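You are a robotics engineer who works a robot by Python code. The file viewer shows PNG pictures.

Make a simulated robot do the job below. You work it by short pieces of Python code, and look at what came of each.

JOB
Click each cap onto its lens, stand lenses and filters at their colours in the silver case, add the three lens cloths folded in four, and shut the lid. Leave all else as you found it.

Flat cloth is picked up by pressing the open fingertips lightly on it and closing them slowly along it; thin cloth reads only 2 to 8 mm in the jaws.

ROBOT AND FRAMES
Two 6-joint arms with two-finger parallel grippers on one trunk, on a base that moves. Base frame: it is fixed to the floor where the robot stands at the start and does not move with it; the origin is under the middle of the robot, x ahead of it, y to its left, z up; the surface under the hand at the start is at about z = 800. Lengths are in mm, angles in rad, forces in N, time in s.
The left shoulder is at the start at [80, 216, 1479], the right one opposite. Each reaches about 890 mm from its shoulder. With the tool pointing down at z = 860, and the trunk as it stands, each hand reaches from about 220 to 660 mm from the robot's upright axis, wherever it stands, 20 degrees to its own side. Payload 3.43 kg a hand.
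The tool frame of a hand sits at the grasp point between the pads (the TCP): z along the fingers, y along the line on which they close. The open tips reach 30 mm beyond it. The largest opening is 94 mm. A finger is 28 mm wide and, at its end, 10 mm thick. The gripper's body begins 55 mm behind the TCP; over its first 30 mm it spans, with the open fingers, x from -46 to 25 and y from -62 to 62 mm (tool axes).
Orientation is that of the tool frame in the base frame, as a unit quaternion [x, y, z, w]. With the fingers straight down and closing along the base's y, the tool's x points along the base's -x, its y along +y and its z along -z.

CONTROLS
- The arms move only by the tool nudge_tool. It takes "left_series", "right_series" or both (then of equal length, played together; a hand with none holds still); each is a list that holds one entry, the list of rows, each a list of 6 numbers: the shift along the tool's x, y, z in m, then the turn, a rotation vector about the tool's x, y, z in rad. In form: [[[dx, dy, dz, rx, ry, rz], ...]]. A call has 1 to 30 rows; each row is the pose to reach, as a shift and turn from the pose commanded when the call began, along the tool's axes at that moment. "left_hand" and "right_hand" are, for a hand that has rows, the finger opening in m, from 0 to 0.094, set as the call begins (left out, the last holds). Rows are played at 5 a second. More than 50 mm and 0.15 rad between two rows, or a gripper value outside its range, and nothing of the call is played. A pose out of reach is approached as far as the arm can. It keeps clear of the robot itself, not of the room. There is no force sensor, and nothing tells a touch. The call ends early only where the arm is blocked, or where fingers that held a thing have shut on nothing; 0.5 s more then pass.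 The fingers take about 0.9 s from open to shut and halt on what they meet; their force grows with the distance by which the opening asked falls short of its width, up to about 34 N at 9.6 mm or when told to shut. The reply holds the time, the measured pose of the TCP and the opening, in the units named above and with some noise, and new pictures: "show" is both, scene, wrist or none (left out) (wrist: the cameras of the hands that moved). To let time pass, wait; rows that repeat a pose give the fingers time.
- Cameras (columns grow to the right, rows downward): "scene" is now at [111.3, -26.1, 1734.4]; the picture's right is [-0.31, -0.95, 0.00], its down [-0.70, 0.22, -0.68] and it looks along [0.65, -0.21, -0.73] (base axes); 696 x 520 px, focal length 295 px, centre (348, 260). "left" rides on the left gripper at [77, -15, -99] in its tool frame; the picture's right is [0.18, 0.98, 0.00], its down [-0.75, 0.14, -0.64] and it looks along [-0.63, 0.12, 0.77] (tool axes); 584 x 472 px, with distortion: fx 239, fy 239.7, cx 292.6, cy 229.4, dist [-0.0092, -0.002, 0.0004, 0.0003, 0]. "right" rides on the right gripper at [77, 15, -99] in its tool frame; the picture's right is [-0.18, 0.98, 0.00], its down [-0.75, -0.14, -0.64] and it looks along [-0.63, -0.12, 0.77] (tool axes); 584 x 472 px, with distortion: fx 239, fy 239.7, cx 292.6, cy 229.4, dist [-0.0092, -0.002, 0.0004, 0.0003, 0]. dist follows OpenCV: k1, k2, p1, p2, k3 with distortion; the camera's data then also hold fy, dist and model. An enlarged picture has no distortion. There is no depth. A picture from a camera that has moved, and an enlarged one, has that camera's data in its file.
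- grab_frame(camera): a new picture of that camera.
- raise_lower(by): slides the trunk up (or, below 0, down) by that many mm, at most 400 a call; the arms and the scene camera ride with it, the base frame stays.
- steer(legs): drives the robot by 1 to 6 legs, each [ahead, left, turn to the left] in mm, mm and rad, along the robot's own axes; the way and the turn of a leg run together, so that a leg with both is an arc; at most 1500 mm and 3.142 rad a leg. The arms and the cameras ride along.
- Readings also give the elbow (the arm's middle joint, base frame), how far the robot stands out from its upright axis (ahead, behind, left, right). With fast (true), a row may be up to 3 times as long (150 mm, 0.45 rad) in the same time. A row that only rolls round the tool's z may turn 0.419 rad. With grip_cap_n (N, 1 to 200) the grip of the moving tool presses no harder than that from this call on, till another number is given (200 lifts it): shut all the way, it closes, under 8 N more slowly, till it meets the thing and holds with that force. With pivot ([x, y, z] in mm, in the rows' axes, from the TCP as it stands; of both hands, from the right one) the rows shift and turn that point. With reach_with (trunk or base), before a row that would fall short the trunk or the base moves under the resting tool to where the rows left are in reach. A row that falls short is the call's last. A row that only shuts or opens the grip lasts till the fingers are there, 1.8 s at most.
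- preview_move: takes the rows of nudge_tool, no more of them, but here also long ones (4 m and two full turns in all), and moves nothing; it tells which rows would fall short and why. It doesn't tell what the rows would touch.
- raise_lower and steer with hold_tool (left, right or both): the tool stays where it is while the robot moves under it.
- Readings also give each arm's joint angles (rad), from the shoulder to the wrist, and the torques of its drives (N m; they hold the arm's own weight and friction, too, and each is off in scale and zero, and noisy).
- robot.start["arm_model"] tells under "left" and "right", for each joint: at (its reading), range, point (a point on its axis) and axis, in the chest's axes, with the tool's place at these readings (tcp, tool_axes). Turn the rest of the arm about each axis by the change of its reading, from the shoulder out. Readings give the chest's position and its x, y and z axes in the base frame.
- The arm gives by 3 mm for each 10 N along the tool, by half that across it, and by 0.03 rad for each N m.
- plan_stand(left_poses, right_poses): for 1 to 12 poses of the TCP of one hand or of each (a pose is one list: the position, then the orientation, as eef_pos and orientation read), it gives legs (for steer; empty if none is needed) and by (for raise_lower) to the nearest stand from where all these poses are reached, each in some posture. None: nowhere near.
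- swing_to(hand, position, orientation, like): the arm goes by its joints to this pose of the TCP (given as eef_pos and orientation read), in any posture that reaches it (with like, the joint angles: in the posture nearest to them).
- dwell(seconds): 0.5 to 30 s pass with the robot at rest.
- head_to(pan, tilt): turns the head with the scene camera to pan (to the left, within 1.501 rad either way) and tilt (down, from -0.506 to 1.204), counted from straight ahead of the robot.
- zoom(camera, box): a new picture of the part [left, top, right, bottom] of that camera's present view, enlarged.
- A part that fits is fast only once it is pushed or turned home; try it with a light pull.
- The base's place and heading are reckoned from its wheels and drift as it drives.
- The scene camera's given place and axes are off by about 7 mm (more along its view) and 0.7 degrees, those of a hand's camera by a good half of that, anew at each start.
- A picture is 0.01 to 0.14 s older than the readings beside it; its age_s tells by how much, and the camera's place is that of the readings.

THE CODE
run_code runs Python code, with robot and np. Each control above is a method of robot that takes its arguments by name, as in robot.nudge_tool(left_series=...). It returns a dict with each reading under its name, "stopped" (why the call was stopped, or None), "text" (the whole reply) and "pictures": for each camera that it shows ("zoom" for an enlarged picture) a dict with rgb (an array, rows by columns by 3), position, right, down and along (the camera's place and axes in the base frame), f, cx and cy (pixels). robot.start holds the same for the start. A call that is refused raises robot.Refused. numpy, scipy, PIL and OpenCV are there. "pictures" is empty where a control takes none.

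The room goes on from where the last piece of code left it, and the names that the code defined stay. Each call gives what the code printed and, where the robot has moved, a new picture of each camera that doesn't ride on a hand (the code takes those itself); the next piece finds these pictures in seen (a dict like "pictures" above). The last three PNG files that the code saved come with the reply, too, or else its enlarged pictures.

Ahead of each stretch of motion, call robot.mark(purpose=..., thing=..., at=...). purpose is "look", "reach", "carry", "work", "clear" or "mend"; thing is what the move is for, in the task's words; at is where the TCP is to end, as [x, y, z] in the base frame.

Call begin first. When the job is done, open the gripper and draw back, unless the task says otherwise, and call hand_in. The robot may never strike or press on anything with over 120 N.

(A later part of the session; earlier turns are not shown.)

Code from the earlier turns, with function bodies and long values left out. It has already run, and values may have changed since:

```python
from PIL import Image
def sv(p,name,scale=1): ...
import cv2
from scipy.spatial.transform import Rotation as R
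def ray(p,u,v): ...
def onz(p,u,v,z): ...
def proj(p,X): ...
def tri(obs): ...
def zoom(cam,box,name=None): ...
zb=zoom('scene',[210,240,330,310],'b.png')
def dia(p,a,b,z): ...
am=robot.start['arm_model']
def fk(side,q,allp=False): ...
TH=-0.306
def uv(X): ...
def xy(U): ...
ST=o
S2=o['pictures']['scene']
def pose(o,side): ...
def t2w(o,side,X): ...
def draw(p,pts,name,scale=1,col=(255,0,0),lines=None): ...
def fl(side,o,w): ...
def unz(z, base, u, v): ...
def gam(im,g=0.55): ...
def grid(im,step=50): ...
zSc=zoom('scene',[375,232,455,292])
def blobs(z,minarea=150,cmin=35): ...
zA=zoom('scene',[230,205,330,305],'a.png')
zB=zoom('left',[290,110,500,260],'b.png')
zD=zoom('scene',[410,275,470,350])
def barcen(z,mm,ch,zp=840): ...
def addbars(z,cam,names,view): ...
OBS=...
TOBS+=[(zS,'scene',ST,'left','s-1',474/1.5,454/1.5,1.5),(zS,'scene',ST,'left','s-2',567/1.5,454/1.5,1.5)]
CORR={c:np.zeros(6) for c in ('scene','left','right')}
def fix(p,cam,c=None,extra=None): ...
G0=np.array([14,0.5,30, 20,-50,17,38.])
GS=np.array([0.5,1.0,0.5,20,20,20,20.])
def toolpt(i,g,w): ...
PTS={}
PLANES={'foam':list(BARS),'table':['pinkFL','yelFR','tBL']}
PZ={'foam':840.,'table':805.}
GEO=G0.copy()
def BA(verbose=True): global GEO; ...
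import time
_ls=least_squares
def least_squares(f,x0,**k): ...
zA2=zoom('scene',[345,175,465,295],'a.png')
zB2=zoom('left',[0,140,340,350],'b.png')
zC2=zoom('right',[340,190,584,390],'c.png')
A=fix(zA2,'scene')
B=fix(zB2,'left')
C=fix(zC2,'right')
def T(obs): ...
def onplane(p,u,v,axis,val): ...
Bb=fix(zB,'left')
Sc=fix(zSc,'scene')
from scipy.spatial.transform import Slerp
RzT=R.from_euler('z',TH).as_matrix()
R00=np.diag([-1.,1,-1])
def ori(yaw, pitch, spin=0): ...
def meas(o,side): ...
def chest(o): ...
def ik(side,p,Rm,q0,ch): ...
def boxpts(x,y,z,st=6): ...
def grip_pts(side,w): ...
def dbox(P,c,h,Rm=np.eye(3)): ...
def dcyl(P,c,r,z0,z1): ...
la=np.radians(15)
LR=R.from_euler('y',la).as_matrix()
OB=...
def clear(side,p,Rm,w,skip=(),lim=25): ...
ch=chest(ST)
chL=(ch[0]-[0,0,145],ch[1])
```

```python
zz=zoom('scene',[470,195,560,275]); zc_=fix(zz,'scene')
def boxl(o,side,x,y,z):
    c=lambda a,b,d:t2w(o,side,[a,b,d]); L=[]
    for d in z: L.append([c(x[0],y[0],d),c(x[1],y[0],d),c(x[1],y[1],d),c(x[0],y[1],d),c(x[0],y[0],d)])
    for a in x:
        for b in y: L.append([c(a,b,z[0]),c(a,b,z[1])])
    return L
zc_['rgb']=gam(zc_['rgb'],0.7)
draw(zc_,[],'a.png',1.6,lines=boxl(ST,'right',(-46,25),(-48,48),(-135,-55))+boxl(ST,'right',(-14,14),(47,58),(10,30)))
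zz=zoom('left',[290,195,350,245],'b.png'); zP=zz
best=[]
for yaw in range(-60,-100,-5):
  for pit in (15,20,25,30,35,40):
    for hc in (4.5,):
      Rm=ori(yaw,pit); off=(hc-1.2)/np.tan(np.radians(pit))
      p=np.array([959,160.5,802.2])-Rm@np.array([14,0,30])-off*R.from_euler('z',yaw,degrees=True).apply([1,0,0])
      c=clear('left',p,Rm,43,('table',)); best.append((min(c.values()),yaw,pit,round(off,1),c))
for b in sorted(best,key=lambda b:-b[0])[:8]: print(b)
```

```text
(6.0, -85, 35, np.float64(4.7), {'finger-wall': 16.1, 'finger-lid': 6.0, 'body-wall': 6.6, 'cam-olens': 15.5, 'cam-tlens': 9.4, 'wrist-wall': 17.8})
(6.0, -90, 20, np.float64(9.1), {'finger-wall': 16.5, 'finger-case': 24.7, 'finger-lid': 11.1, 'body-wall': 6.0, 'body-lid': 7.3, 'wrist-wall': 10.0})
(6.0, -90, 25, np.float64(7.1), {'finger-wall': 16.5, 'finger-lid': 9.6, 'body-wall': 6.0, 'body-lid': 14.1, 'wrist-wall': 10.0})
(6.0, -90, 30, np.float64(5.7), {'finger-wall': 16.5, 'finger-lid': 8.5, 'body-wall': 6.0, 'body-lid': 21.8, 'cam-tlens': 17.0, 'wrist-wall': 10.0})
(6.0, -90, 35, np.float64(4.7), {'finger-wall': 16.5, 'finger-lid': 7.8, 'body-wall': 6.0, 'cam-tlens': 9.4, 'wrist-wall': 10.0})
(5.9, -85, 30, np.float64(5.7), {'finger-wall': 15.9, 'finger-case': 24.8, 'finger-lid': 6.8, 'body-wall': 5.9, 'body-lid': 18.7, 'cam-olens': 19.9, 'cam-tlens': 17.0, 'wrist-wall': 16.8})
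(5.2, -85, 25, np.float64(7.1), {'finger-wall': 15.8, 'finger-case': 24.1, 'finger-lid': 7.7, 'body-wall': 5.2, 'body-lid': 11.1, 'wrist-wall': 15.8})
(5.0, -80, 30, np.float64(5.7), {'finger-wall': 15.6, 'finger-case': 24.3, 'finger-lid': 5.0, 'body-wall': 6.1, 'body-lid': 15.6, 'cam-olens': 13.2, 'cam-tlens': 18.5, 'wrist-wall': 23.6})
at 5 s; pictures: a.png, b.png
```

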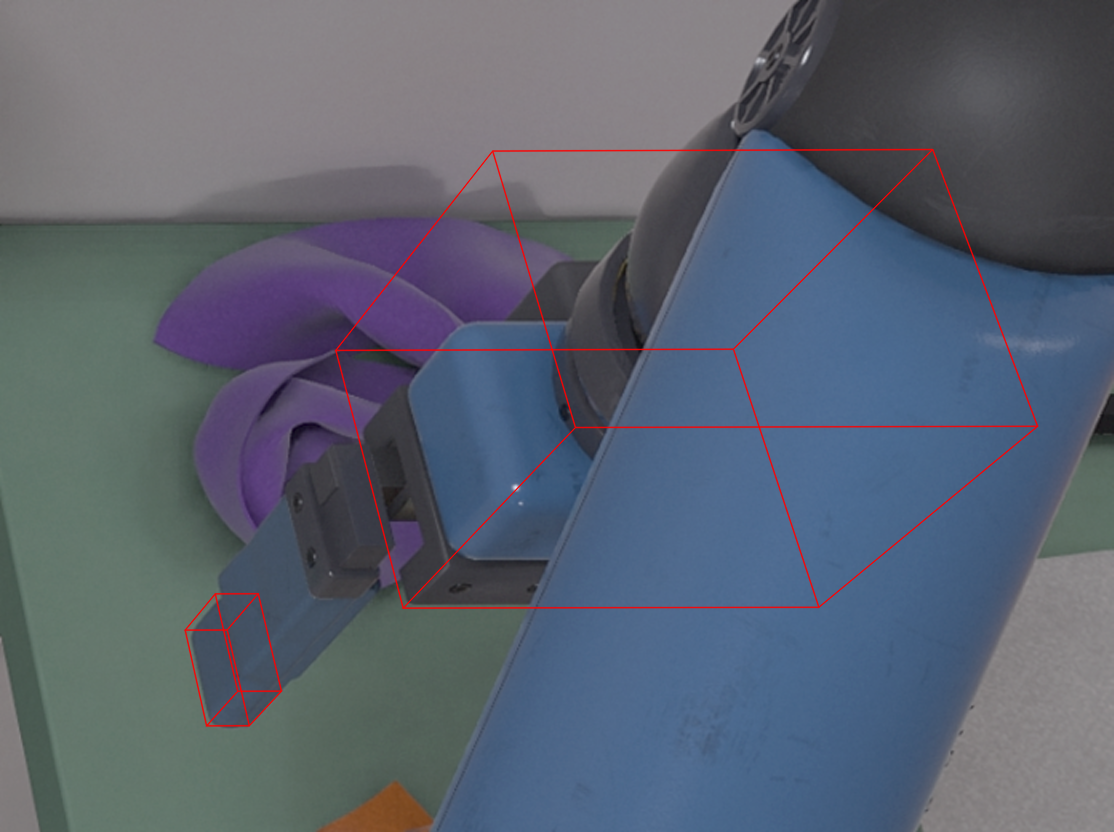

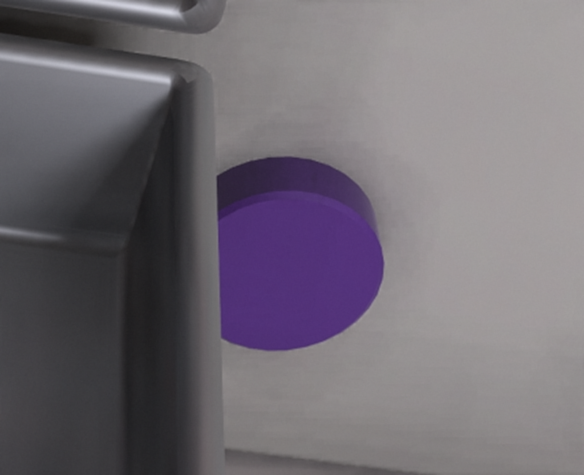

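```python
def grip_pts(side,w):
    out={}
    out['finger']=np.vstack([boxpts((-14,14),(s*w/2,s*(w/2+t)),zz,4) for s in (-1,1) for t,zz in ((11,(10,30)),(16,(-55,10)))])
    out['body']=np.vstack([boxpts((-26,25),(-48,48),(-105,-55)),boxpts((-46,-25),(-28,28),(-110,-55)),boxpts((-20,20),(-w/2-15,w/2+15),(-70,-40))])
    cy=-15 if side=='left' else 15
    out['cam']=boxpts((64,100),(cy-20,cy+20),(-122,-86))
    a=np.linspace(0,2*np.pi,24,endpoint=False)
    out['wrist']=np.array([[44*np.cos(t),44*np.sin(t),z] for t in a for z in np.arange(-135,-250,-10)])
    return out
best=[]
for yaw in range(-60,-100,-5):
  for pit in (10,15,20,25,30):
    for hc in (4,):
      Rm=ori(yaw,pit); off=min((hc-1.2)/np.tan(np.radians(pit)),12)
      p=np.array([959,160.5,802.2])-Rm@np.array([14,0,30])-off*R.from_euler('z',yaw,degrees=True).apply([1,0,0])
      c=clear('left',p,Rm,43,('table',)); q,e=ik('left',p,Rm,ST['left_joint angles'],chL); best.append((min(c.values()),yaw,pit,round(off,1),c,round(q[3],2),round(e,1)))
for b in sorted(best,key=lambda b:-b[0])[:10]: print(b)
# silhouette fit of an upright cylinder to a colour mask
def contour(z,seed,fn,thr):
    im=cv2.GaussianBlur(z['rgb'].astype(np.float32),(0,0),1.0); v=fn(im)
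    m=(v>thr).astype(np.uint8); n,lab=cv2.connectedComponents(m); mm=(lab==lab[int(seed[1]),int(seed[0])]).astype(np.uint8)
    mm=cv2.resize(cv2.GaussianBlur(mm.astype(np.float32),(0,0),1.0),None,fx=2,fy=2,interpolation=cv2.INTER_LINEAR)>0.5
    cs,_=cv2.findContours(mm.astype(np.uint8),cv2.RETR_EXTERNAL,cv2.CHAIN_APPROX_NONE)
    c=max(cs,key=len)[:,0].astype(float); return (c+0.5)/2-0.5
def projN(p,X):
    X=np.asarray(X)@RzT.T-np.array(p['position']); a=X@np.array(p['along'])
    return np.c_[p['cx']+p['f']*(X@np.array(p['right']))/a,p['cy']+p.get('fy',p['f'])*(X@np.array(p['down']))/a]
def circ(c,r,z,n=90):
    a=np.linspace(0,2*np.pi,n,endpoint=False); return np.c_[c[0]+r*np.cos(a),c[1]+r*np.sin(a),np.full(n,z)]
def sdpoly(poly,pts):
    h=cv2.convexHull(poly.astype(np.float32)); return np.array([cv2.pointPolygonTest(h,(float(a),float(b)),True) for a,b in pts])
def fitcyl(views,x0,free=(0,1,2,4)):
    x0=np.array(x0,float); free=list(free)
    def f(y):
        x=x0.copy(); x[free]=y; r=[]
        for p,pts in views:
            poly=projN(p,np.vstack([circ(x[:2],x[2],x[3]),circ(x[:2],x[2],x[4])]))
            r+=list(sdpoly(poly,pts[::max(1,len(pts)//80)])/p['f']*1000)
        return np.array(r)
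    s=_ls(f,x0[free],loss='soft_l1',f_scale=0.7,diff_step=None,x_scale=1.0,jac=lambda y:np.array([(f(y+0.1*e)-f(y-0.1*e))/0.2 for e in np.eye(len(y))]).T)
    x=x0.copy(); x[free]=s.x; return x,round(float(np.median(np.abs(s.fun))),2)
sat=lambda im:(im.max(2)-im.min(2))/(im.max(2)+1)
cP=contour(zP,(300,270),sat,0.3); cP=cP[cP[:,0]>226]
print('pcap',fitcyl([(fix(zP,'left'),cP)],[959,160,17.5,801,811]))
zT=zoom('left',[335,150,395,200]); cT=contour(zT,(290,250),sat,0.35)
print('tcap',fitcyl([(fix(zT,'left'),cT)],[864,202,21,801,811]))
print('pcap old scene',fitcyl([(fix(zb,'scene'),contour(zb,(610,176),sat,0.3))],[959,160,17.5,801,811]))
print('tcap old scene',fitcyl([(fix(zb,'scene'),contour(zb,(537,277),sat,0.35))],[864,202,21,801,811]))
print('ocap',fitcyl([(fix(zD,'scene'),contour(zD,(287,418),sat,0.45))],[569,-167,24,801,811]))
```

```text
(6.7, -85, 25, np.float64(6.0), {'finger-wall': 15.7, 'finger-case': 23.6, 'finger-lid': 6.8, 'body-wall': 6.7, 'body-lid': 10.7, 'wrist-wall': 15.7}, np.float64(0.51), 0.0)
(6.2, -85, 30, np.float64(4.8), {'finger-wall': 15.8, 'finger-case': 24.4, 'finger-lid': 6.2, 'body-wall': 7.3, 'body-lid': 18.5, 'cam-olens': 20.4, 'cam-tlens': 17.5, 'wrist-wall': 16.7}, np.float64(0.48), 0.0)
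(6.0, -90, 25, np.float64(6.0), {'finger-wall': 16.5, 'finger-case': 24.4, 'finger-lid': 8.6, 'body-wall': 6.0, 'body-lid': 13.0, 'wrist-wall': 10.0}, np.float64(0.28), 0.0)
(6.0, -90, 30, np.float64(4.8), {'finger-wall': 16.5, 'finger-lid': 7.8, 'body-wall': 6.0, 'body-lid': 20.9, 'cam-tlens': 17.6, 'wrist-wall': 10.0}, np.float64(0.22), 2.1)
(5.9, -90, 20, np.float64(7.7), {'finger-wall': 16.5, 'finger-case': 23.9, 'finger-lid': 9.8, 'body-wall': 6.0, 'body-lid': 5.9, 'wrist-wall': 10.0}, np.float64(0.38), 0.0)
(4.6, -80, 25, np.float64(6.0), {'finger-wall': 15.2, 'finger-case': 23.6, 'finger-lid': 4.6, 'body-wall': 7.7, 'body-lid': 8.4, 'cam-olens': 24.6, 'wrist-wall': 21.3}, np.float64(0.63), 0.0)
(4.2, -80, 30, np.float64(4.8), {'finger-wall': 15.4, 'finger-case': 24.0, 'finger-lid': 4.2, 'body-wall': 8.9, 'body-lid': 16.1, 'cam-olens': 14.0, 'cam-tlens': 19.0, 'wrist-wall': 23.5}, np.float64(0.62), 0.0)
(3.5, -85, 20, np.float64(7.7), {'finger-wall': 15.6, 'finger-case': 23.2, 'finger-lid': 7.9, 'body-wall': 6.1, 'body-lid': 3.5, 'wrist-wall': 14.6}, np.float64(0.52), 0.0)
(2.2, -75, 25, np.float64(6.0), {'finger-wall': 15.0, 'finger-case': 24.3, 'finger-lid': 2.2, 'body-wall': 9.1, 'body-lid': 6.2, 'cam-olens': 23.6}, np.float64(0.72), 0.0)
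(2.2, -75, 30, np.float64(4.8), {'finger-wall': 15.3, 'finger-case': 24.4, 'finger-lid': 2.2, 'body-wall': 10.9, 'body-lid': 13.8, 'cam-olens': 12.0, 'cam-tlens': 22.6}, np.float64(0.73), 0.0)
pcap (array([958.7, 159.2,  17.4, 801. , 811.5]), 0.11)
tcap (array([868.1, 205.6,  21. , 801. , 804.3]), 0.44)
pcap old scene (array([961.6, 159.1,  17.2, 801. , 810.7]), 0.14)
tcap old scene (array([867.4, 202.4,  20. , 801. , 810.6]), 0.12)
ocap (array([ 570.1, -167.4,   23.7,  801. ,  810.2]), 0.15)
at 5 s; pictures: 047_zoom.png
```

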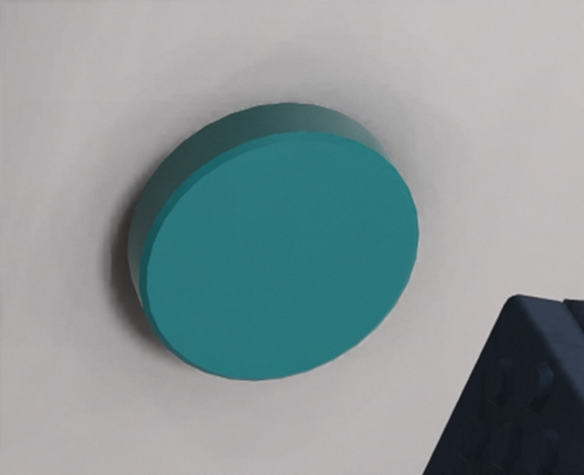

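```python
LAST=ST
CMD={s:meas(ST,s) for s in ('left','right')}
def rotang(A,B): return float(np.linalg.norm(R.from_matrix(A.T@B).as_rotvec()))
def dense(wps,rad=35):
    # wps: list of (pos,R); polyline with rounded corners, sampled finely
    P=[np.array(w[0],float) for w in wps]; n=len(P)
    L=[max(np.linalg.norm(P[i+1]-P[i]),330*rotang(wps[i][1],wps[i+1][1]),1e-3) for i in range(n-1)]
    S=np.r_[0,np.cumsum(L)]; sl=Slerp(S,R.from_matrix([w[1] for w in wps]))
    lin=lambda s:np.array([np.interp(s,S,[p[k] for p in P]) for k in range(3)])
    def at(s):
        s=min(max(s,0),S[-1]); p=lin(s); Rm=sl(s).as_matrix()
        for i in range(1,n-1):
            r=min(wps[i][2] if len(wps[i])>2 else rad,L[i-1]/2,L[i]/2)
            if r>0 and abs(s-S[i])<r:
                t=(s-S[i]+r)/(2*r); p=(1-t)**2*lin(S[i]-r)+2*t*(1-t)*P[i]+t*t*lin(S[i]+r)
        return p,Rm
    return at,S[-1]
def profile(L,v,a0=0.4,a1=0.3,n=None):
    for m in range(1,200):
        w=np.array([min(1,a0*(i+1),a1*(m-i)) for i in range(m)])
        if (n is None and w.sum()*v>=L) or m==n: break
    return np.cumsum(w)/w.sum()*L
def plan(side,wps,v=46,n=None,rad=35,a0=0.4,a1=0.3,start=None):
    at,L=dense([start or CMD[side]]+list(wps),rad)
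    return [at(s) for s in profile(L,v,a0,a1,n)]
def rows(side,poses):
    p0,R0_=CMD[side]
    return [list(map(float,np.r_[R0_.T@(p-p0)/1000,R.from_matrix(R0_.T@Rm).as_rotvec()])) for p,Rm in poses]
def armpts(side,q,ch):
    tcp,Rt,pts=fk(side,q,True); f=lambda x:ch[0]+ch[1]@x
    return f(pts[1]),f(pts[3]),f(pts[5]),f(tcp)
def segd(a,b,c,d):
    s=np.linspace(0,1,15)[:,None]; return np.linalg.norm((a+(b-a)*s)[:,None]-(c+(d-c)*s)[None],axis=2).min()
def armdist(A,B):
    r=(60,48,55); return min(segd(A[i],A[i+1],B[j],B[j+1])-r[i]-r[j] for i in range(3) for j in range(3))
def check(side,poses,w,skip=(),ch=None,q0=None,lim=12,other=None):
    ch=ch or chest(LAST); q=np.array(q0 if q0 is not None else LAST[side+'_joint angles']); worst={}; emax=0; qs=[]; ad=1e3
    osd='right' if side=='left' else 'left'
    B=armpts(osd,other if other is not None else LAST[osd+'_joint angles'],ch)
    for k,(p,Rm) in enumerate(poses):
        q,e=ik(side,p,Rm,q,ch); emax=max(emax,e); qs.append(q); ad=min(ad,armdist(armpts(side,q,ch),B))
        for n,d in clear(side,p,Rm,w,skip,lim).items():
            if d<worst.get(n,(1e9,))[0]: worst[n]=(d,k)
    qs=np.array(qs)
    print(side,'rows',len(poses),'ik err',round(emax,1),'elbow',np.round([qs[:,3].min(),qs[:,3].max()],2).tolist(),'wrist',np.round([qs[:,5].min(),qs[:,5].max()],2).tolist(),'maxstep',round(float(np.abs(np.diff(qs,axis=0)).max()),2) if len(qs)>1 else 0,'arms',round(ad),worst)
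    return qs[-1]
def rep(o,sides=('left','right')):
    for s in sides:
        p,Rm=meas(o,s); c=CMD[s]
        print(s,'at',p,'err',p-c[0],'rot',R.from_matrix(Rm@c[1].T).as_rotvec()*1000,'w',o[s+'_gripper_width'],'q',o[s+'_joint angles'])
    print('t',o['clock'],'stopped',o['stopped'],'chest z',o['chest position'][2])
def go(left=None,right=None,lw=None,rw=None,quiet=False,**kw):
    global LAST
    a={}
    if left is not None and right is not None:
        n=max(len(left),len(right)); left=left+[left[-1]]*(n-len(left)); right=right+[right[-1]]*(n-len(right))
    if left is not None: a['left_series']=[rows('left',left)]
    if right is not None: a['right_series']=[rows('right',right)]
    if lw is not None: a['left_hand']=lw/1000
    if rw is not None: a['right_hand']=rw/1000
    o=robot.nudge_tool(**a,**kw); LAST=o
    if left is not None: CMD['left']=left[-1][:2]
    if right is not None: CMD['right']=right[-1][:2]
    if not quiet: rep(o,[s for s,x in (('left',left),('right',right)) if x is not None])
    if o['stopped']: print(o['text'])
    return o
def mark(purpose,thing,p): robot.mark(purpose=purpose,thing=thing,at=[float(round(x,1)) for x in xy(p)])
def hd(yaw): return np.array([np.cos(np.radians(yaw)),np.sin(np.radians(yaw)),0])
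def cappose(c,zb,yaw,pit,off):
    Rm=ori(yaw,pit); return np.array([c[0],c[1],zb])-Rm@np.array([14,0,30])-off*hd(yaw),Rm
chL=(ch[0]-[0,0,175],ch[1]); Z=np.array([0,0,1.])
park=(np.array([650,-445,925.]),ori(-10,38))
qR=check('right',[park],94,ch=chL)
gp=cappose((959,159.5),802.2,-85,25,6)
for nm,ps,w in [('pcap',gp,43),('plens',cappose((664,-219),829,-50,25,6),35),('plens hi',cappose((664,-219),880,-50,25,6),35),('ocap',cappose((570,-167),802.2,-45,15,6),58),('olens',cappose((876,310),845,0,15,6),48),
   ('tcap',cappose((867,202),802.2,-10,15,6),50),('tlens',cappose((955,272),836,0,15,6),42),('twell',cappose((853,-137),840,-25,20,6),42),('owell',cappose((853,-69),850,-25,20,6),48)]:
    print(nm,end=' '); check('left',[ps],w,('table',),ch=chL,other=qR)
```

```text
right rows 1 ik err 0.0 elbow [2.12, 2.12] wrist [-1.66, -1.66] maxstep 0 arms 297 {}
pcap left rows 1 ik err 0.0 elbow [0.71, 0.71] wrist [-1.45, -1.45] maxstep 0 arms 311 {'finger-lid': (5.9, 0), 'body-wall': (6.7, 0), 'body-lid': (9.7, 0)}
plens left rows 1 ik err 0.0 elbow [1.41, 1.41] wrist [-1.43, -1.43] maxstep 0 arms 108 {'finger-plens': (2.5, 0)}
plens hi left rows 1 ik err 0.0 elbow [1.51, 1.51] wrist [-1.57, -1.57] maxstep 0 arms 108 {}
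ocap left rows 1 ik err 0.0 elbow [1.58, 1.58] wrist [-1.64, -1.64] maxstep 0 arms 54 {}
olens left rows 1 ik err 0.0 elbow [1.62, 1.62] wrist [-1.73, -1.73] maxstep 0 arms 311 {'finger-olens': (3.0, 0)}
tcap left rows 1 ik err 0.0 elbow [1.53, 1.53] wrist [-1.61, -1.61] maxstep 0 arms 310 {}
tlens left rows 1 ik err 0.0 elbow [1.23, 1.23] wrist [-1.56, -1.56] maxstep 0 arms 311 {'finger-tlens': (3.0, 0)}
twell left rows 1 ik err 0.0 elbow [0.98, 0.98] wrist [-1.38, -1.38] maxstep 0 arms 213 {'finger-case': (10.0, 0)}
owell left rows 1 ik err 0.0 elbow [1.28, 1.28] wrist [-1.52, -1.52] maxstep 0 arms 244 {}
at 5 s; pictures: none, as the robot has not moved
```

```python
pre=(gp[0]-gp[1][:,2]*50+[-12,0,0],gp[1])
pl=plan('left',[(pre[0]+175*Z,pre[1])]); pr=plan('right',[(park[0]+175*Z,park[1])],n=len(pl))
check('left',pl,70); check('right',pr,94)
print(clear('left',*pre,44))
mark('reach','purple cap',gp[0])
o=go(left=pl,right=pr,lw=44)
o=robot.raise_lower(by=-175); LAST=o
for s in CMD: CMD[s]=(CMD[s][0]-175*Z,CMD[s][1])
rep(o)
L3=robot.grab_frame(camera='left')['pictures']['left']; R3=robot.grab_frame(camera='right')['pictures']['right']; O3=o
sv(L3,'a.png',1.5); sv(R3,'b.png',1.5)
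```

```text
left rows 13 ik err 0.0 elbow [1.01, 1.53] wrist [-1.9, -1.66] maxstep 0.17 arms 297 {}
right rows 13 ik err 0.0 elbow [1.78, 2.12] wrist [-1.98, -1.66] maxstep 0.05 arms 295 {}
{'finger-lid': 23.4, 'body-wall': 20.5}
left at [ 945.6  186.5 1054.9] err [ 1.   0.  -0.7] rot [-2.6 -0.1 -2. ] w 43.6 q [-0.023, 0.712, 0.0, 1.014, 0.438, -1.663, -1.401]
right at [ 651.4 -445.7 1099.9] err [ 1.4 -0.7 -0.1] rot [0.2 0.2 1.9] w 94.0 q [1.011, 0.031, 0.0, 2.124, 0.482, -1.665, -0.675]
t 7.7 stopped None chest z 1478.5
left at [945.8 187.  880.6] err [ 1.2  0.5 -0. ] rot [-2.6 -0.1 -2. ] w 43.6 q [-0.023, 0.712, 0.0, 1.016, 0.438, -1.663, -1.4]
right at [ 651.5 -445.4  925.2] err [ 1.5 -0.4  0.2] rot [2.1 1.  3. ] w 94.0 q [1.009, 0.031, 0.0, 2.126, 0.48, -1.667, -0.674]
t 10.4 stopped None chest z 1303.3
at 10 s; pictures: scene, a.png, b.png
```

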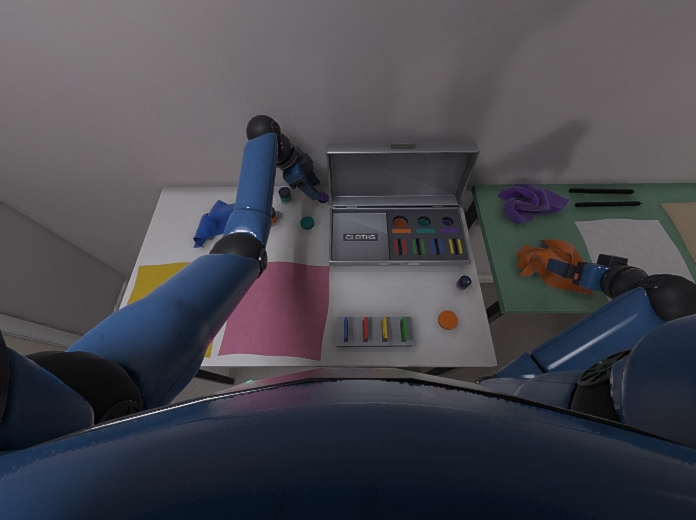

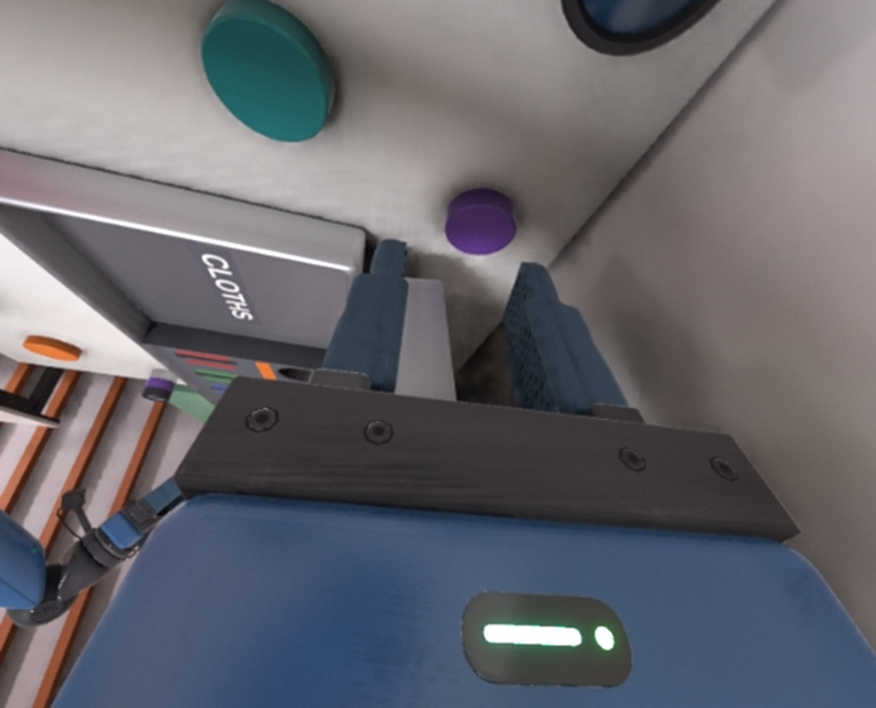

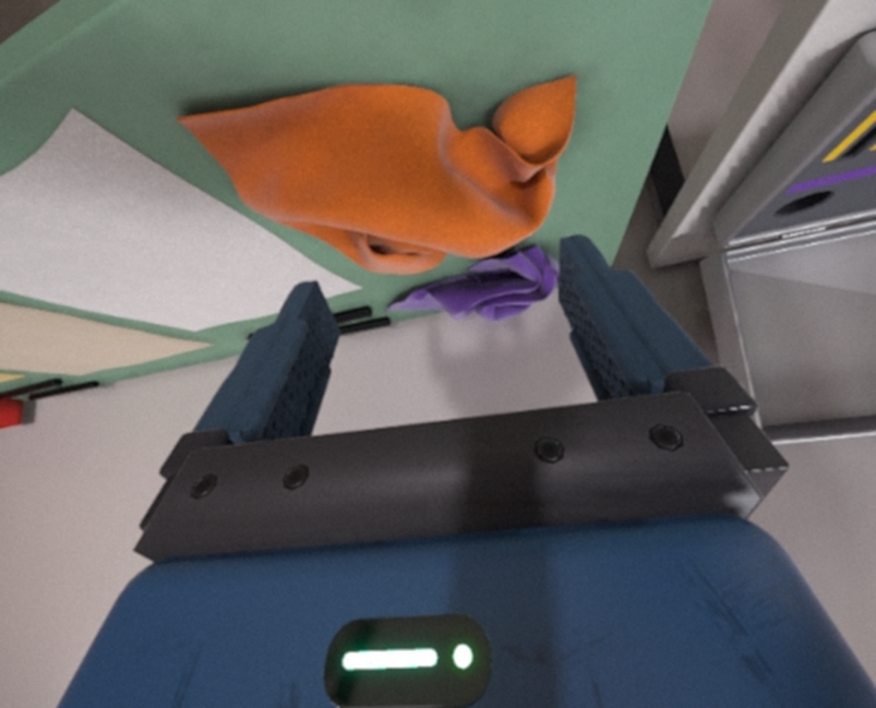

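```python
zP3=zoom('left',[280,110,360,180]); zT3=zoom('left',[110,0,240,105]); zF3=zoom('left',[240,140,380,240])
zS3=zoom('scene',[380,205,470,272]); zS3b=zoom('scene',[270,170,345,235]); zS3c=zoom('scene',[420,265,490,335])
a=np.zeros((950,1168,3),np.uint8); a[:475,:584]=gam(zP3['rgb'],.7); a[:475,584:]=gam(zT3['rgb'],.7); a[475:,:584]=gam(zF3['rgb'])
Image.fromarray(a).save('a.png')
Image.fromarray(np.hstack([gam(zS3b['rgb'],.7),gam(zS3c['rgb'],.7)])).save('b.png')
bl,_=blobs(zS3)
for k,b in enumerate(bl): print(k,b[1],b[2],b[3],uv(onz(fix(zS3,'scene'),*b[1],826)))
```

```text
0 [155.5 144.1] 5352 [ 11 196  99] [847.4 -67.6 826. ]
1 [337.4 143.7] 2962 [ 94 174  60] [ 846.9 -135.1  826. ]
2 [517.4 144.9] 1113 [132 150  61] [ 845.7 -201.7  826. ]
3 [538.  199.2] 4008 [132 149 108] [ 821.8 -205.6  826. ]
4 [166.9 201.8] 4204 [ 12 202 148] [822.  -69.7 826. ]
5 [352.2 200.4] 4036 [ 93 178  96] [ 821.9 -137.6  826. ]
6 [475.1 321.9] 2049 [111 188 129] [ 770.4 -174.9  826. ]
7 [551.  321.2] 2032 [ 24 210 148] [ 770.5 -201.9  826. ]
8 [618.6 321.1] 2040 [ 23 212 148] [ 770.3 -226.   826. ]
9 [188.4 323.3] 1987 [  0 192 133] [770.8 -72.9 826. ]
10 [407.6 322.2] 2043 [111 187 131] [ 770.5 -150.9  826. ]
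11 [121.1 324.2] 1987 [  0 191 132] [770.6 -48.9 826. ]
12 [264.3 323.3] 1751 [ 62 143 100] [770.5 -99.9 826. ]
13 [331.7 322.8] 1736 [ 62 142  99] [ 770.5 -123.9  826. ]
at 10 s; pictures: a.png, b.png
```

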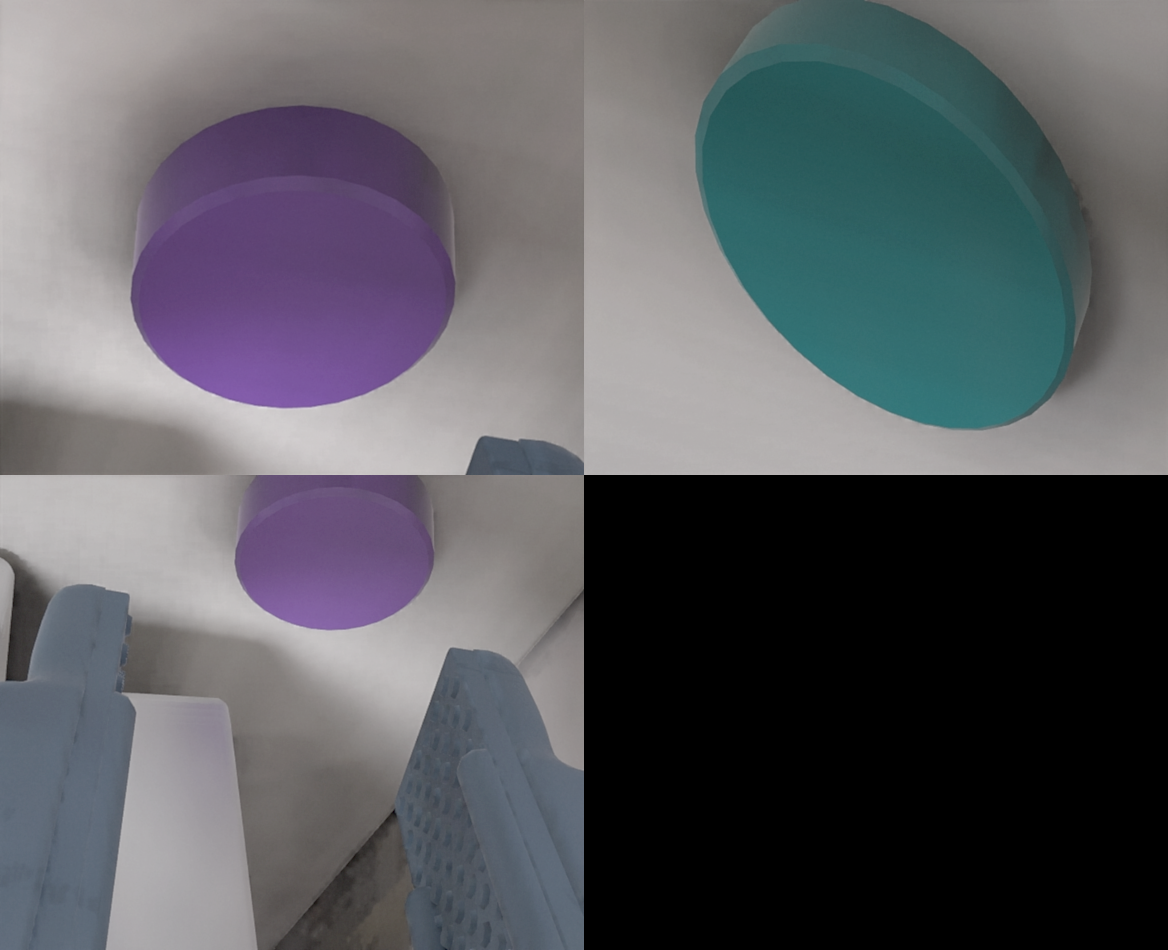

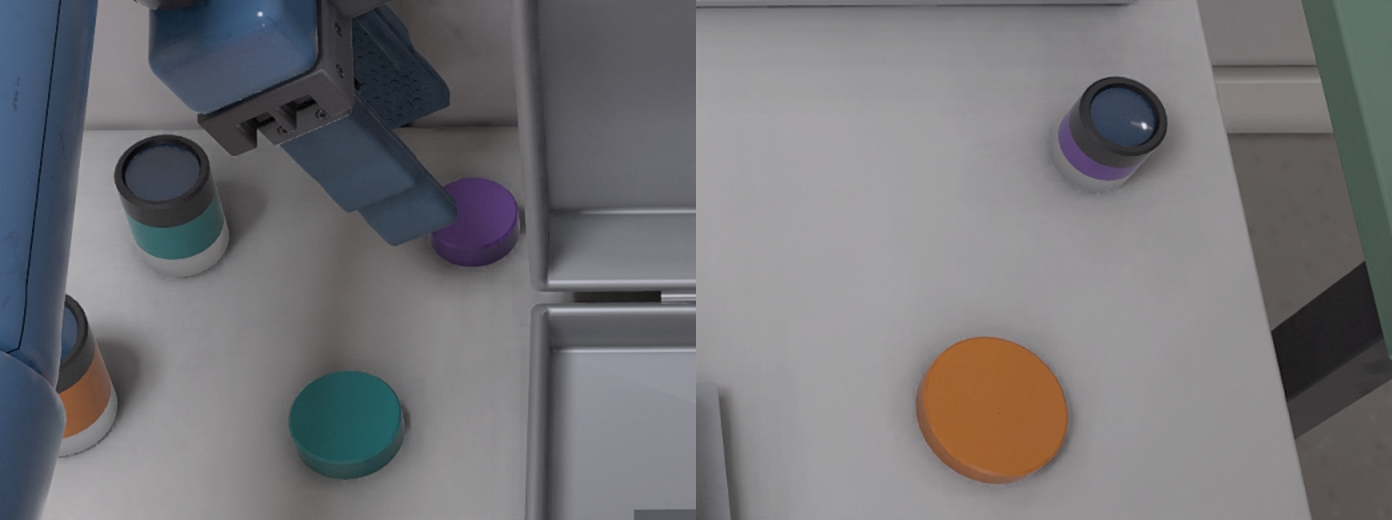

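```python
from scipy.ndimage import map_coordinates
def cylpts(x,ch_=1.0,n=120):
    u,v,r,z0,z1=x
    return np.vstack([circ((u,v),r,z0,n),circ((u,v),r,z1-ch_,n),circ((u,v),r-ch_,z1,n)])
def edges(p,model2d,k,nn=48,keep=None,minc=4):
    im=cv2.GaussianBlur(p['rgb'].astype(np.float32),(0,0),1.0); out=[]; H,W=im.shape[:2]
    for a in np.linspace(0,2*np.pi,nn,endpoint=False):
        n=np.array([np.cos(a),np.sin(a)]); q=model2d[np.argmax(model2d@n)]
        if keep is not None and not keep(q,n): continue
        t=np.arange(-k,k+.01,0.5); P=q+t[:,None]*n
        if P.min()<1 or P[:,0].max()>W-2 or P[:,1].max()>H-2: continue
        c=np.array([map_coordinates(im[...,j],[P[:,1],P[:,0]],order=1) for j in range(3)]).T
        g=np.linalg.norm(c[2:]-c[:-2],axis=1); j=np.argmax(g)
        if g[j]<minc or j==0 or j==len(g)-1: continue
        d=0.5*(g[j-1]-g[j+1])/(g[j-1]-2*g[j]+g[j+1]-1e-9)
        out.append(np.r_[q+(t[j+1]+0.5*d)*n,n])
    return np.array(out)
def supres(p,M3,E):
    m=projN(p,M3); return ((E[:,2:]@m.T).max(1)-(E[:,:2]*E[:,2:]).sum(1))/p['f']*1000
def fit1(p,x0,free=(0,1),ks=(25,10,5),keep=None,mf=cylpts):
    x=np.array(x0,float); free=list(free)
    for k in ks:
        E=edges(p,projN(p,mf(x)),k,keep=keep)
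        def f(y):
            xx=x.copy(); xx[free]=y; return supres(p,mf(xx),E)
        s=_ls(f,x[free],loss='cauchy',f_scale=max(0.7,k/p['f']*1000/4),diff_step=1e-5); x[free]=s.x
    E=E[np.abs(s.fun)<max(1.5,3*np.median(np.abs(s.fun)))]
    return x,E,round(float(np.median(np.abs(s.fun))),2)
CYL={'pcap':np.array([959,159.5,17.3,801,811.]),'tcap':np.array([867,202,20.3,801,811.]),'ocap':np.array([570,-167.4,23.7,801,811.])}
COBS=[]
def addcyl(z,cam,nm,view,keep=None,ks=(25,10,5)):
    x,E,m=fit1(fix(z,cam),CYL[nm],free=(0,1,2),keep=keep,ks=ks); print(nm,view,x,len(E),m); COBS.append((z,cam,nm,E,view))
addcyl(zP3,'left','pcap','L3'); addcyl(zT3,'left','tcap','L3',ks=(15,8,5)); addcyl(zP,'left','pcap','L2',keep=lambda q,n:q[0]>232); addcyl(zT,'left','tcap','L2')
addcyl(zS3b,'scene','tcap','S3',ks=(8,4)); addcyl(zS3b,'scene','pcap','S3',keep=lambda q,n:q[0]>462 or q[1]>245,ks=(8,4)); addcyl(zS3c,'scene','ocap','S3',ks=(8,4)); addcyl(zD,'scene','ocap','S2',ks=(8,4))
addbars(zS3,'scene',dict(P=3,O=4,T=5,b2=6,y1=7,y2=8,r2=9,b1=10,r1=11,g1=12,g2=13),'S3')
TOBS+=[(zF3,'left',O3,'left','t+-',129,593-475,1.5),(zF3,'left',O3,'left','t++',450,648-475,1.5),(zF3,'left',O3,'left','t-+',395,807-475,1.5)]
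OBS+=[(zS3c,'scene','plens',1124-696,116,1,'S3')]
def BA(verbose=True,show=None):
    global GEO
    ids=sorted({o[2] for o in OBS}); views=sorted({o[6] for o in OBS if o[1]!='scene'}|{o[4] for o in COBS if o[1]!='scene'}); cy=sorted({o[2] for o in COBS})
    for i in ids:
        if i not in PTS:
            ob=[(fix(o[0],o[1]),o[3],o[4]) for o in OBS if o[2]==i]
            PTS[i]=tri(ob)[0] if len(ob)>1 else onz(*ob[0],830)
    pl=list(PZ)
    x0=np.r_[CORR['scene'],CORR['left'],CORR['right'],GEO,[PZ[k] for k in pl],np.zeros(6*len(views)),np.concatenate([PTS[i] for i in ids]),np.concatenate([CYL[c][[0,1,2,4]] for c in cy])]
    n0=25+len(pl); n1=n0+6*len(views); n2=n1+3*len(ids)
    def un(x):
        pz=dict(zip(pl,x[25:n0]))
        return dict(scene=x[0:6],left=x[6:12],right=x[12:18]),x[18:25],pz,{v:x[n0+6*k:n0+6*k+6] for k,v in enumerate(views)},{i:x[n1+3*k:n1+3*k+3] for k,i in enumerate(ids)},{c:np.r_[x[n2+4*k:n2+4*k+3],pz['table'],x[n2+4*k+3]] for k,c in enumerate(cy)}
    def res(x,det=False):
        C,g,pz,V,P,Y=un(x); r=[]; cache={}
        def F(z,cam,vw):
            if id(z) not in cache: cache[id(z)]=fix(z,cam,C[cam],V.get(vw))
            return cache[id(z)]
        for z,cam,i,u,v,s,vw in OBS:
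            e=(proj(F(z,cam,vw),P[i])-[u,v])/z['f']*1000/s; r+=list(e)
            if det and np.abs(e).max()>2.5: print('  res',cam,vw,i,e)
        for z,cam,nm,E,vw in COBS:
            e=supres(F(z,cam,vw),cylpts(Y[nm]),E)/(2.0 if cam!='scene' else 1.2); r+=list(e)
            if det and np.median(np.abs(e))>0.7: print('  cres',nm,vw,np.median(np.abs(e)))
        for z,cam,o,h,i,u,v,s in TOBS:
            e=(proj(fix(z,cam,C[cam]),t2w(o,h,toolpt(i,g,o[h+'_gripper_width'])))-[u,v])/z['f']*1000/s; r+=list(e)
            if det and np.abs(e).max()>2.5: print('  tres',cam,i,e)
        r+=list(C['scene']/[6,6,10,.01,.01,.01])
        for c in ('left','right'): r+=list(C[c]/[4,4,6,.007,.007,.007])
        r+=list((g-G0)/GS)
        for v in V.values(): r+=list(v/[.4,.4,.4,.0015,.0015,.0015])
        for k in pl:
            for i in PLANES[k]:
                if i in P: r.append((P[i][2]-pz[k])/(0.2 if k=='foam' else 0.7))
        return np.array(r)
    sc=np.r_[np.tile([1,1,1,.003,.003,.003],3),np.ones(7+len(pl)),np.tile([1,1,1,.003,.003,.003],len(views)),np.ones(3*len(ids)+4*len(cy))]
    s=_ls(lambda y:res(x0+y*sc),np.zeros(len(x0)),loss='soft_l1',f_scale=2.0,max_nfev=40,method='trf',tr_solver='exact',jac='2-point',diff_step=None)
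    xs=x0+s.x*sc
    C,g,pz,V,P,Y=un(xs); CORR.update(C); GEO=g; PZ.update(pz); PTS.update(P); CYL.update(Y)
    sd=np.sqrt(np.diag(np.linalg.inv(s.jac.T@s.jac)))*sc; Cs,gs,pzs,_,Ps,Ys=un(sd)
    if verbose:
        r=res(xs,True); print('status',s.status,s.nfev,'rms',np.sqrt((r**2).mean()))
        for c in C: print(c,C[c][:3],C[c][3:]*1000,'+-',Cs[c][:3],Cs[c][3:]*1000)
        print('geo',g,'planes',{k:(round(float(pz[k]),1),round(float(pzs[k]),1)) for k in pz})
        for i in (show if show is not None else ids): print(i,uv(P[i]),Ps[i])
        for c in cy: print(c,Y[c],Ys[c])
        print({v:np.r_[V[v][:3],V[v][3:]*1000].round(1).tolist() for v in V})
t=time.time(); BA(show=['r1','y2','plens','olens','tBL']); print(time.time()-t)
```

```text
pcap L3 [961.4 160.6  18.1 801.  811. ] 45 0.59
tcap L3 [867.8 203.7  21.  801.  811. ] 35 0.57
pcap L2 [959.3 159.1  18.2 801.  811. ] 30 0.12
tcap L2 [865.3 202.9  21.  801.  811. ] 47 0.23
tcap S3 [865.5 203.1  21.1 801.  811. ] 46 0.07
pcap S3 [959.7 159.6  18.2 801.  811. ] 32 0.08
ocap S3 [ 570.  -166.9   24.   801.   811. ] 46 0.11
ocap S2 [ 570.  -167.1   24.   801.   811. ] 48 0.1
  tres left t++ [2.7 0.9]
  tres left t+- [-6.3 -2. ]
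  tres left t++ [-2.9 -2.2]
  tres left t-+ [-3.5 -2.7]
status 2 16 rms 0.47546029457482064
scene [-2.  1.  1.] [-1.  -9.8  1.7] +- [1.2 1.  1.5] [1.  1.2 1.3]
left [-5.7  1.9  1.2] [ 0.  -8.7  6.8] +- [0.2 0.4 0.9] [2.2 1.5 0.9]
right [-1.3 -2.2  1.3] [-4.8  4.9  1.7] +- [0.2 0.4 0.9] [2.3 1.4 0.9]
geo [ 14.    1.4  30.1  24.3 -64.   22.3  40.6] planes {'foam': (826.6, 1.0), 'table': (799.5, 0.7)}
r1 [771.  -49.4 826.5] [0.5 0.4 1. ]
y2 [ 770.7 -226.2  826.6] [0.6 0.5 1.1]
plens [ 664.3 -219.   836.8] [0.6 0.5 1.4]
olens [876.6 310.8 850.3] [1.7 1.3 2.3]
tBL [1013.5  679.2  799.4] [1.6 1.9 1. ]
ocap [ 570.2 -167.8   23.8  799.5  811.7] [0.7 0.7 0.2 0.7 1.7]
pcap [961.1 159.7  18.  799.5 810.5] [0.5 0.5 0.1 0.7 0.8]
tcap [866.6 203.4  21.  799.5 810.4] [0.5 0.5 0.1 0.7 0.7]
{'L2': [0.1, 0.2, 0.3, -1.7, 0.0, -0.3], 'L3': [-0.2, 0.1, 0.0, -0.2, -0.3, -0.1], 'R2': [-0.1, -0.1, -0.1, 1.0, 0.4, -0.7]}
4.267763614654541
at 10 s; pictures: none, as the robot has not moved
```

```python
Lf=fix(L3,'left'); print([uv(onz(Lf,a/1.5,b/1.5,799.8)) for a,b in [(0,148),(200,191),(362,228)]], 'back edge',[uv(onz(Lf,a/1.5,b/1.5,799.8)) for a,b in [(560,252),(700,80)]])
Sf=fix(zS3b,'scene'); print('case left outer',uv(onz(Sf,527,400,828)),'lid', T([(Sf,531,288),(fix(zF3,'left'),133,694-475)]))
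TZ=799.8
OB['table']=lambda P:dbox(P,np.array([740,205,TZ-20]),np.array([274,474,20])); OB['wall']=lambda P:1015-P[:,0]
gp=cappose((961,159.7),TZ+1.6,-85,25,5)
err=meas(LAST,'left')[0]-CMD['left'][0]
mid=(gp[0]-gp[1][:,2]*22,gp[1])
pl=plan('left',[mid,gp],v=20,rad=10)
check('left',pl,44)
```

```text
[array([728.9, 131.5, 799.8]), array([818.8, 132.1, 799.8]), array([901.9, 131.7, 799.8])] back edge [array([1013.4,  149.2,  799.8]), array([1010.9,  242.9,  799.8])]
case left outer [860.6 134.5 828. ] lid (array([925.2, 132.6, 821.1]), [7.7, 7.7])
left rows 5 ik err 0.0 elbow [0.71, 0.98] wrist [-1.64, -1.45] maxstep 0.1 arms 311 {'finger-lid': (5.3, 3), 'body-wall': (6.6, 4), 'finger-table': (1.6, 4), 'body-lid': (8.9, 4)}
at 10 s; pictures: none, as the robot has not moved
```

```python
def sync(*sides):
    for s in sides: CMD[s]=meas(LAST,s)
def snap(cam,name=None,scale=1.5):
    p=robot.grab_frame(camera=cam)['pictures'][cam]
    if name: 
        q=dict(p); q['rgb']=gam(p['rgb'],0.8); sv(q,name,scale)
    return p
sync('left')
pl=plan('left',[mid,gp],v=18,rad=10)
o=go(left=pl)
L4=snap('left','a.png'); z4=zoom('left',[230,120,400,250],'b.png'); O4=o
x,E,m=fit1(fix(z4,'left'),CYL['pcap'],free=(0,1),ks=(12,6),keep=lambda q,n:abs(n[1])>0.45); print(x,m)
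p,Rm=meas(o,'left'); print('cap in tool',Rm.T@(np.r_[x[:2],805]-p))
```

```text
left at [960.6 164.8 833.6] err [ 0.   0.2 -0.9] rot [7.5 1.8 3.9] w 43.6 q [-0.061, 0.798, 0.0, 0.712, 0.428, -1.449, -1.45]
t 11.8 stopped None chest z 1303.3
[961.5 160.1  18.  799.5 810.5] 0.23
cap in tool [ 7.5  0.5 28. ]
at 12 s; pictures: scene, a.png, b.png
```

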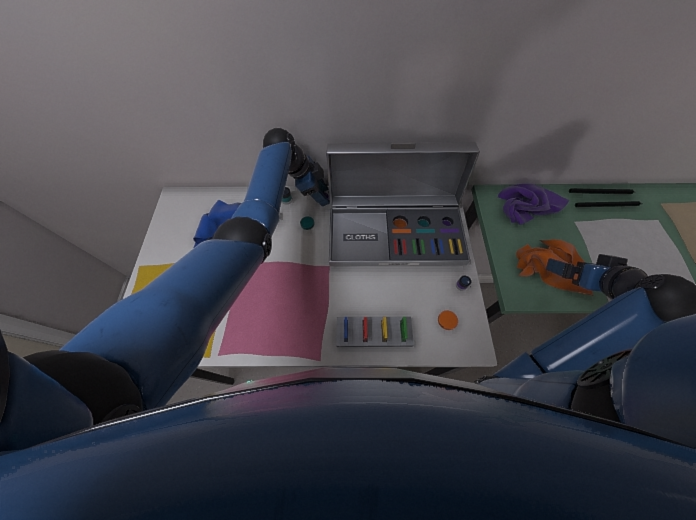

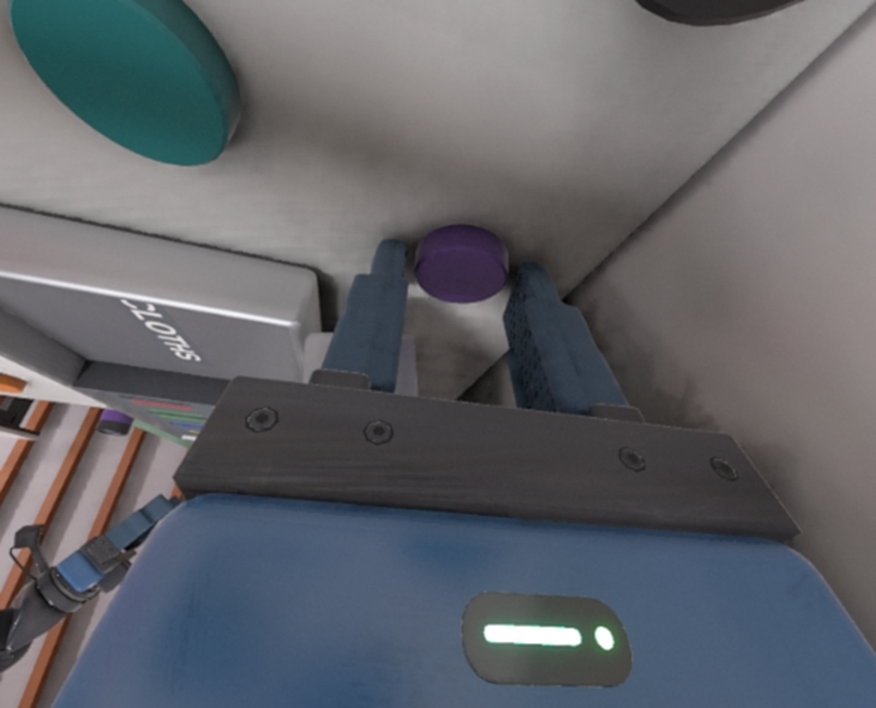

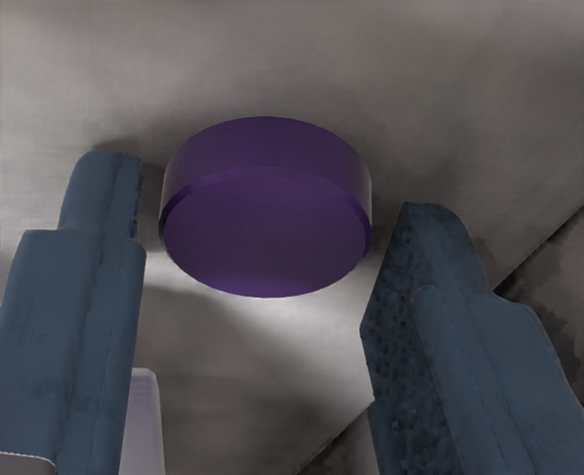

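```python
def hold(side,n=1): return [CMD[side]]*n
o=go(left=hold('left'),lw=0)
z5=zoom('left',[230,120,400,250],'b.png'); O5=o
x,E,m=fit1(fix(z5,'left'),CYL['pcap'],free=(0,1),ks=(12,6),keep=lambda q,n:abs(n[1])>0.45); print(x,m)
p,Rm=meas(o,'left'); capT=Rm.T@(np.r_[x[:2],TZ]-p); capN=Rm.T@Z; print('cap bottom in tool',capT,capN*100)
def place(c,z,yaw,pit,T_):
    Rm=ori(yaw,pit); return np.array([c[0],c[1],z])-Rm@T_,Rm
PL=uv(PTS['plens']); tgt=place(PL,PL[2]+14,-50,25,capT)
w1=(gp[0]-gp[1][:,2]*45+[-6,0,0],gp[1],15)
w2=(np.array([860,165,905.]),ori(-75,25),50)
w3=(tgt[0]+[12,18,22],tgt[1],20)
pl=plan('left',[w1,w2,w3,tgt]); check('left',pl,36,('table',))
```

```text
left at [960.6 164.7 834.4] err [ 0.   0.1 -0.1] rot [6.3 0.7 7. ] w 34.4 q [-0.061, 0.796, 0.0, 0.716, 0.428, -1.452, -1.449]
t 13.2 stopped None chest z 1303.3
[962.2 160.1  18.  799.5 810.5] 0.25
cap bottom in tool [10.1  1.2 33.4] [-41.7  -0.  -90.9]
left rows 15 ik err 0.0 elbow [0.81, 1.78] wrist [-1.81, -1.49] maxstep 0.31 arms 107 {'finger-lid': (9.3, 0), 'body-wall': (9.6, 0)}
at 13 s; pictures: scene, b.png
```

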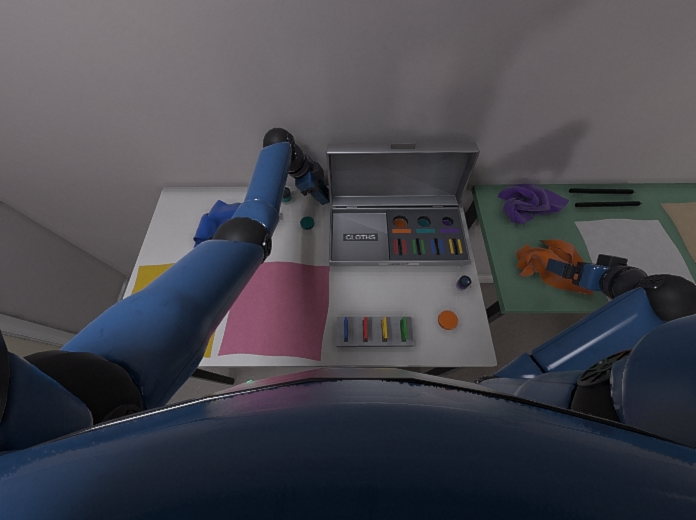

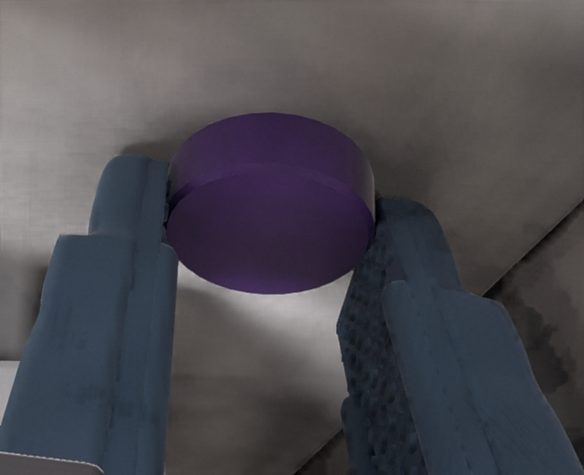

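```python
mark('carry','purple cap onto purple lens',place(PL,PL[2]-8,-50,25,capT)[0])
o=go(left=pl)
O6=o; z6=zoom('left',[220,80,400,240],'b.png'); L6=snap('left','a.png'); zs6=zoom('scene',[410,240,500,320],'c.png')
```

```text
left at [ 676.8 -192.7  904. ] err [16.5 23.2 18.6] rot [ 6.3  1.8 -4.1] w 34.4 q [-0.997, 0.452, 0.0, 1.543, -0.056, -1.567, 0.113]
t 16.5 stopped None chest z 1303.3
at 16 s; pictures: scene, b.png, a.png, c.png
```

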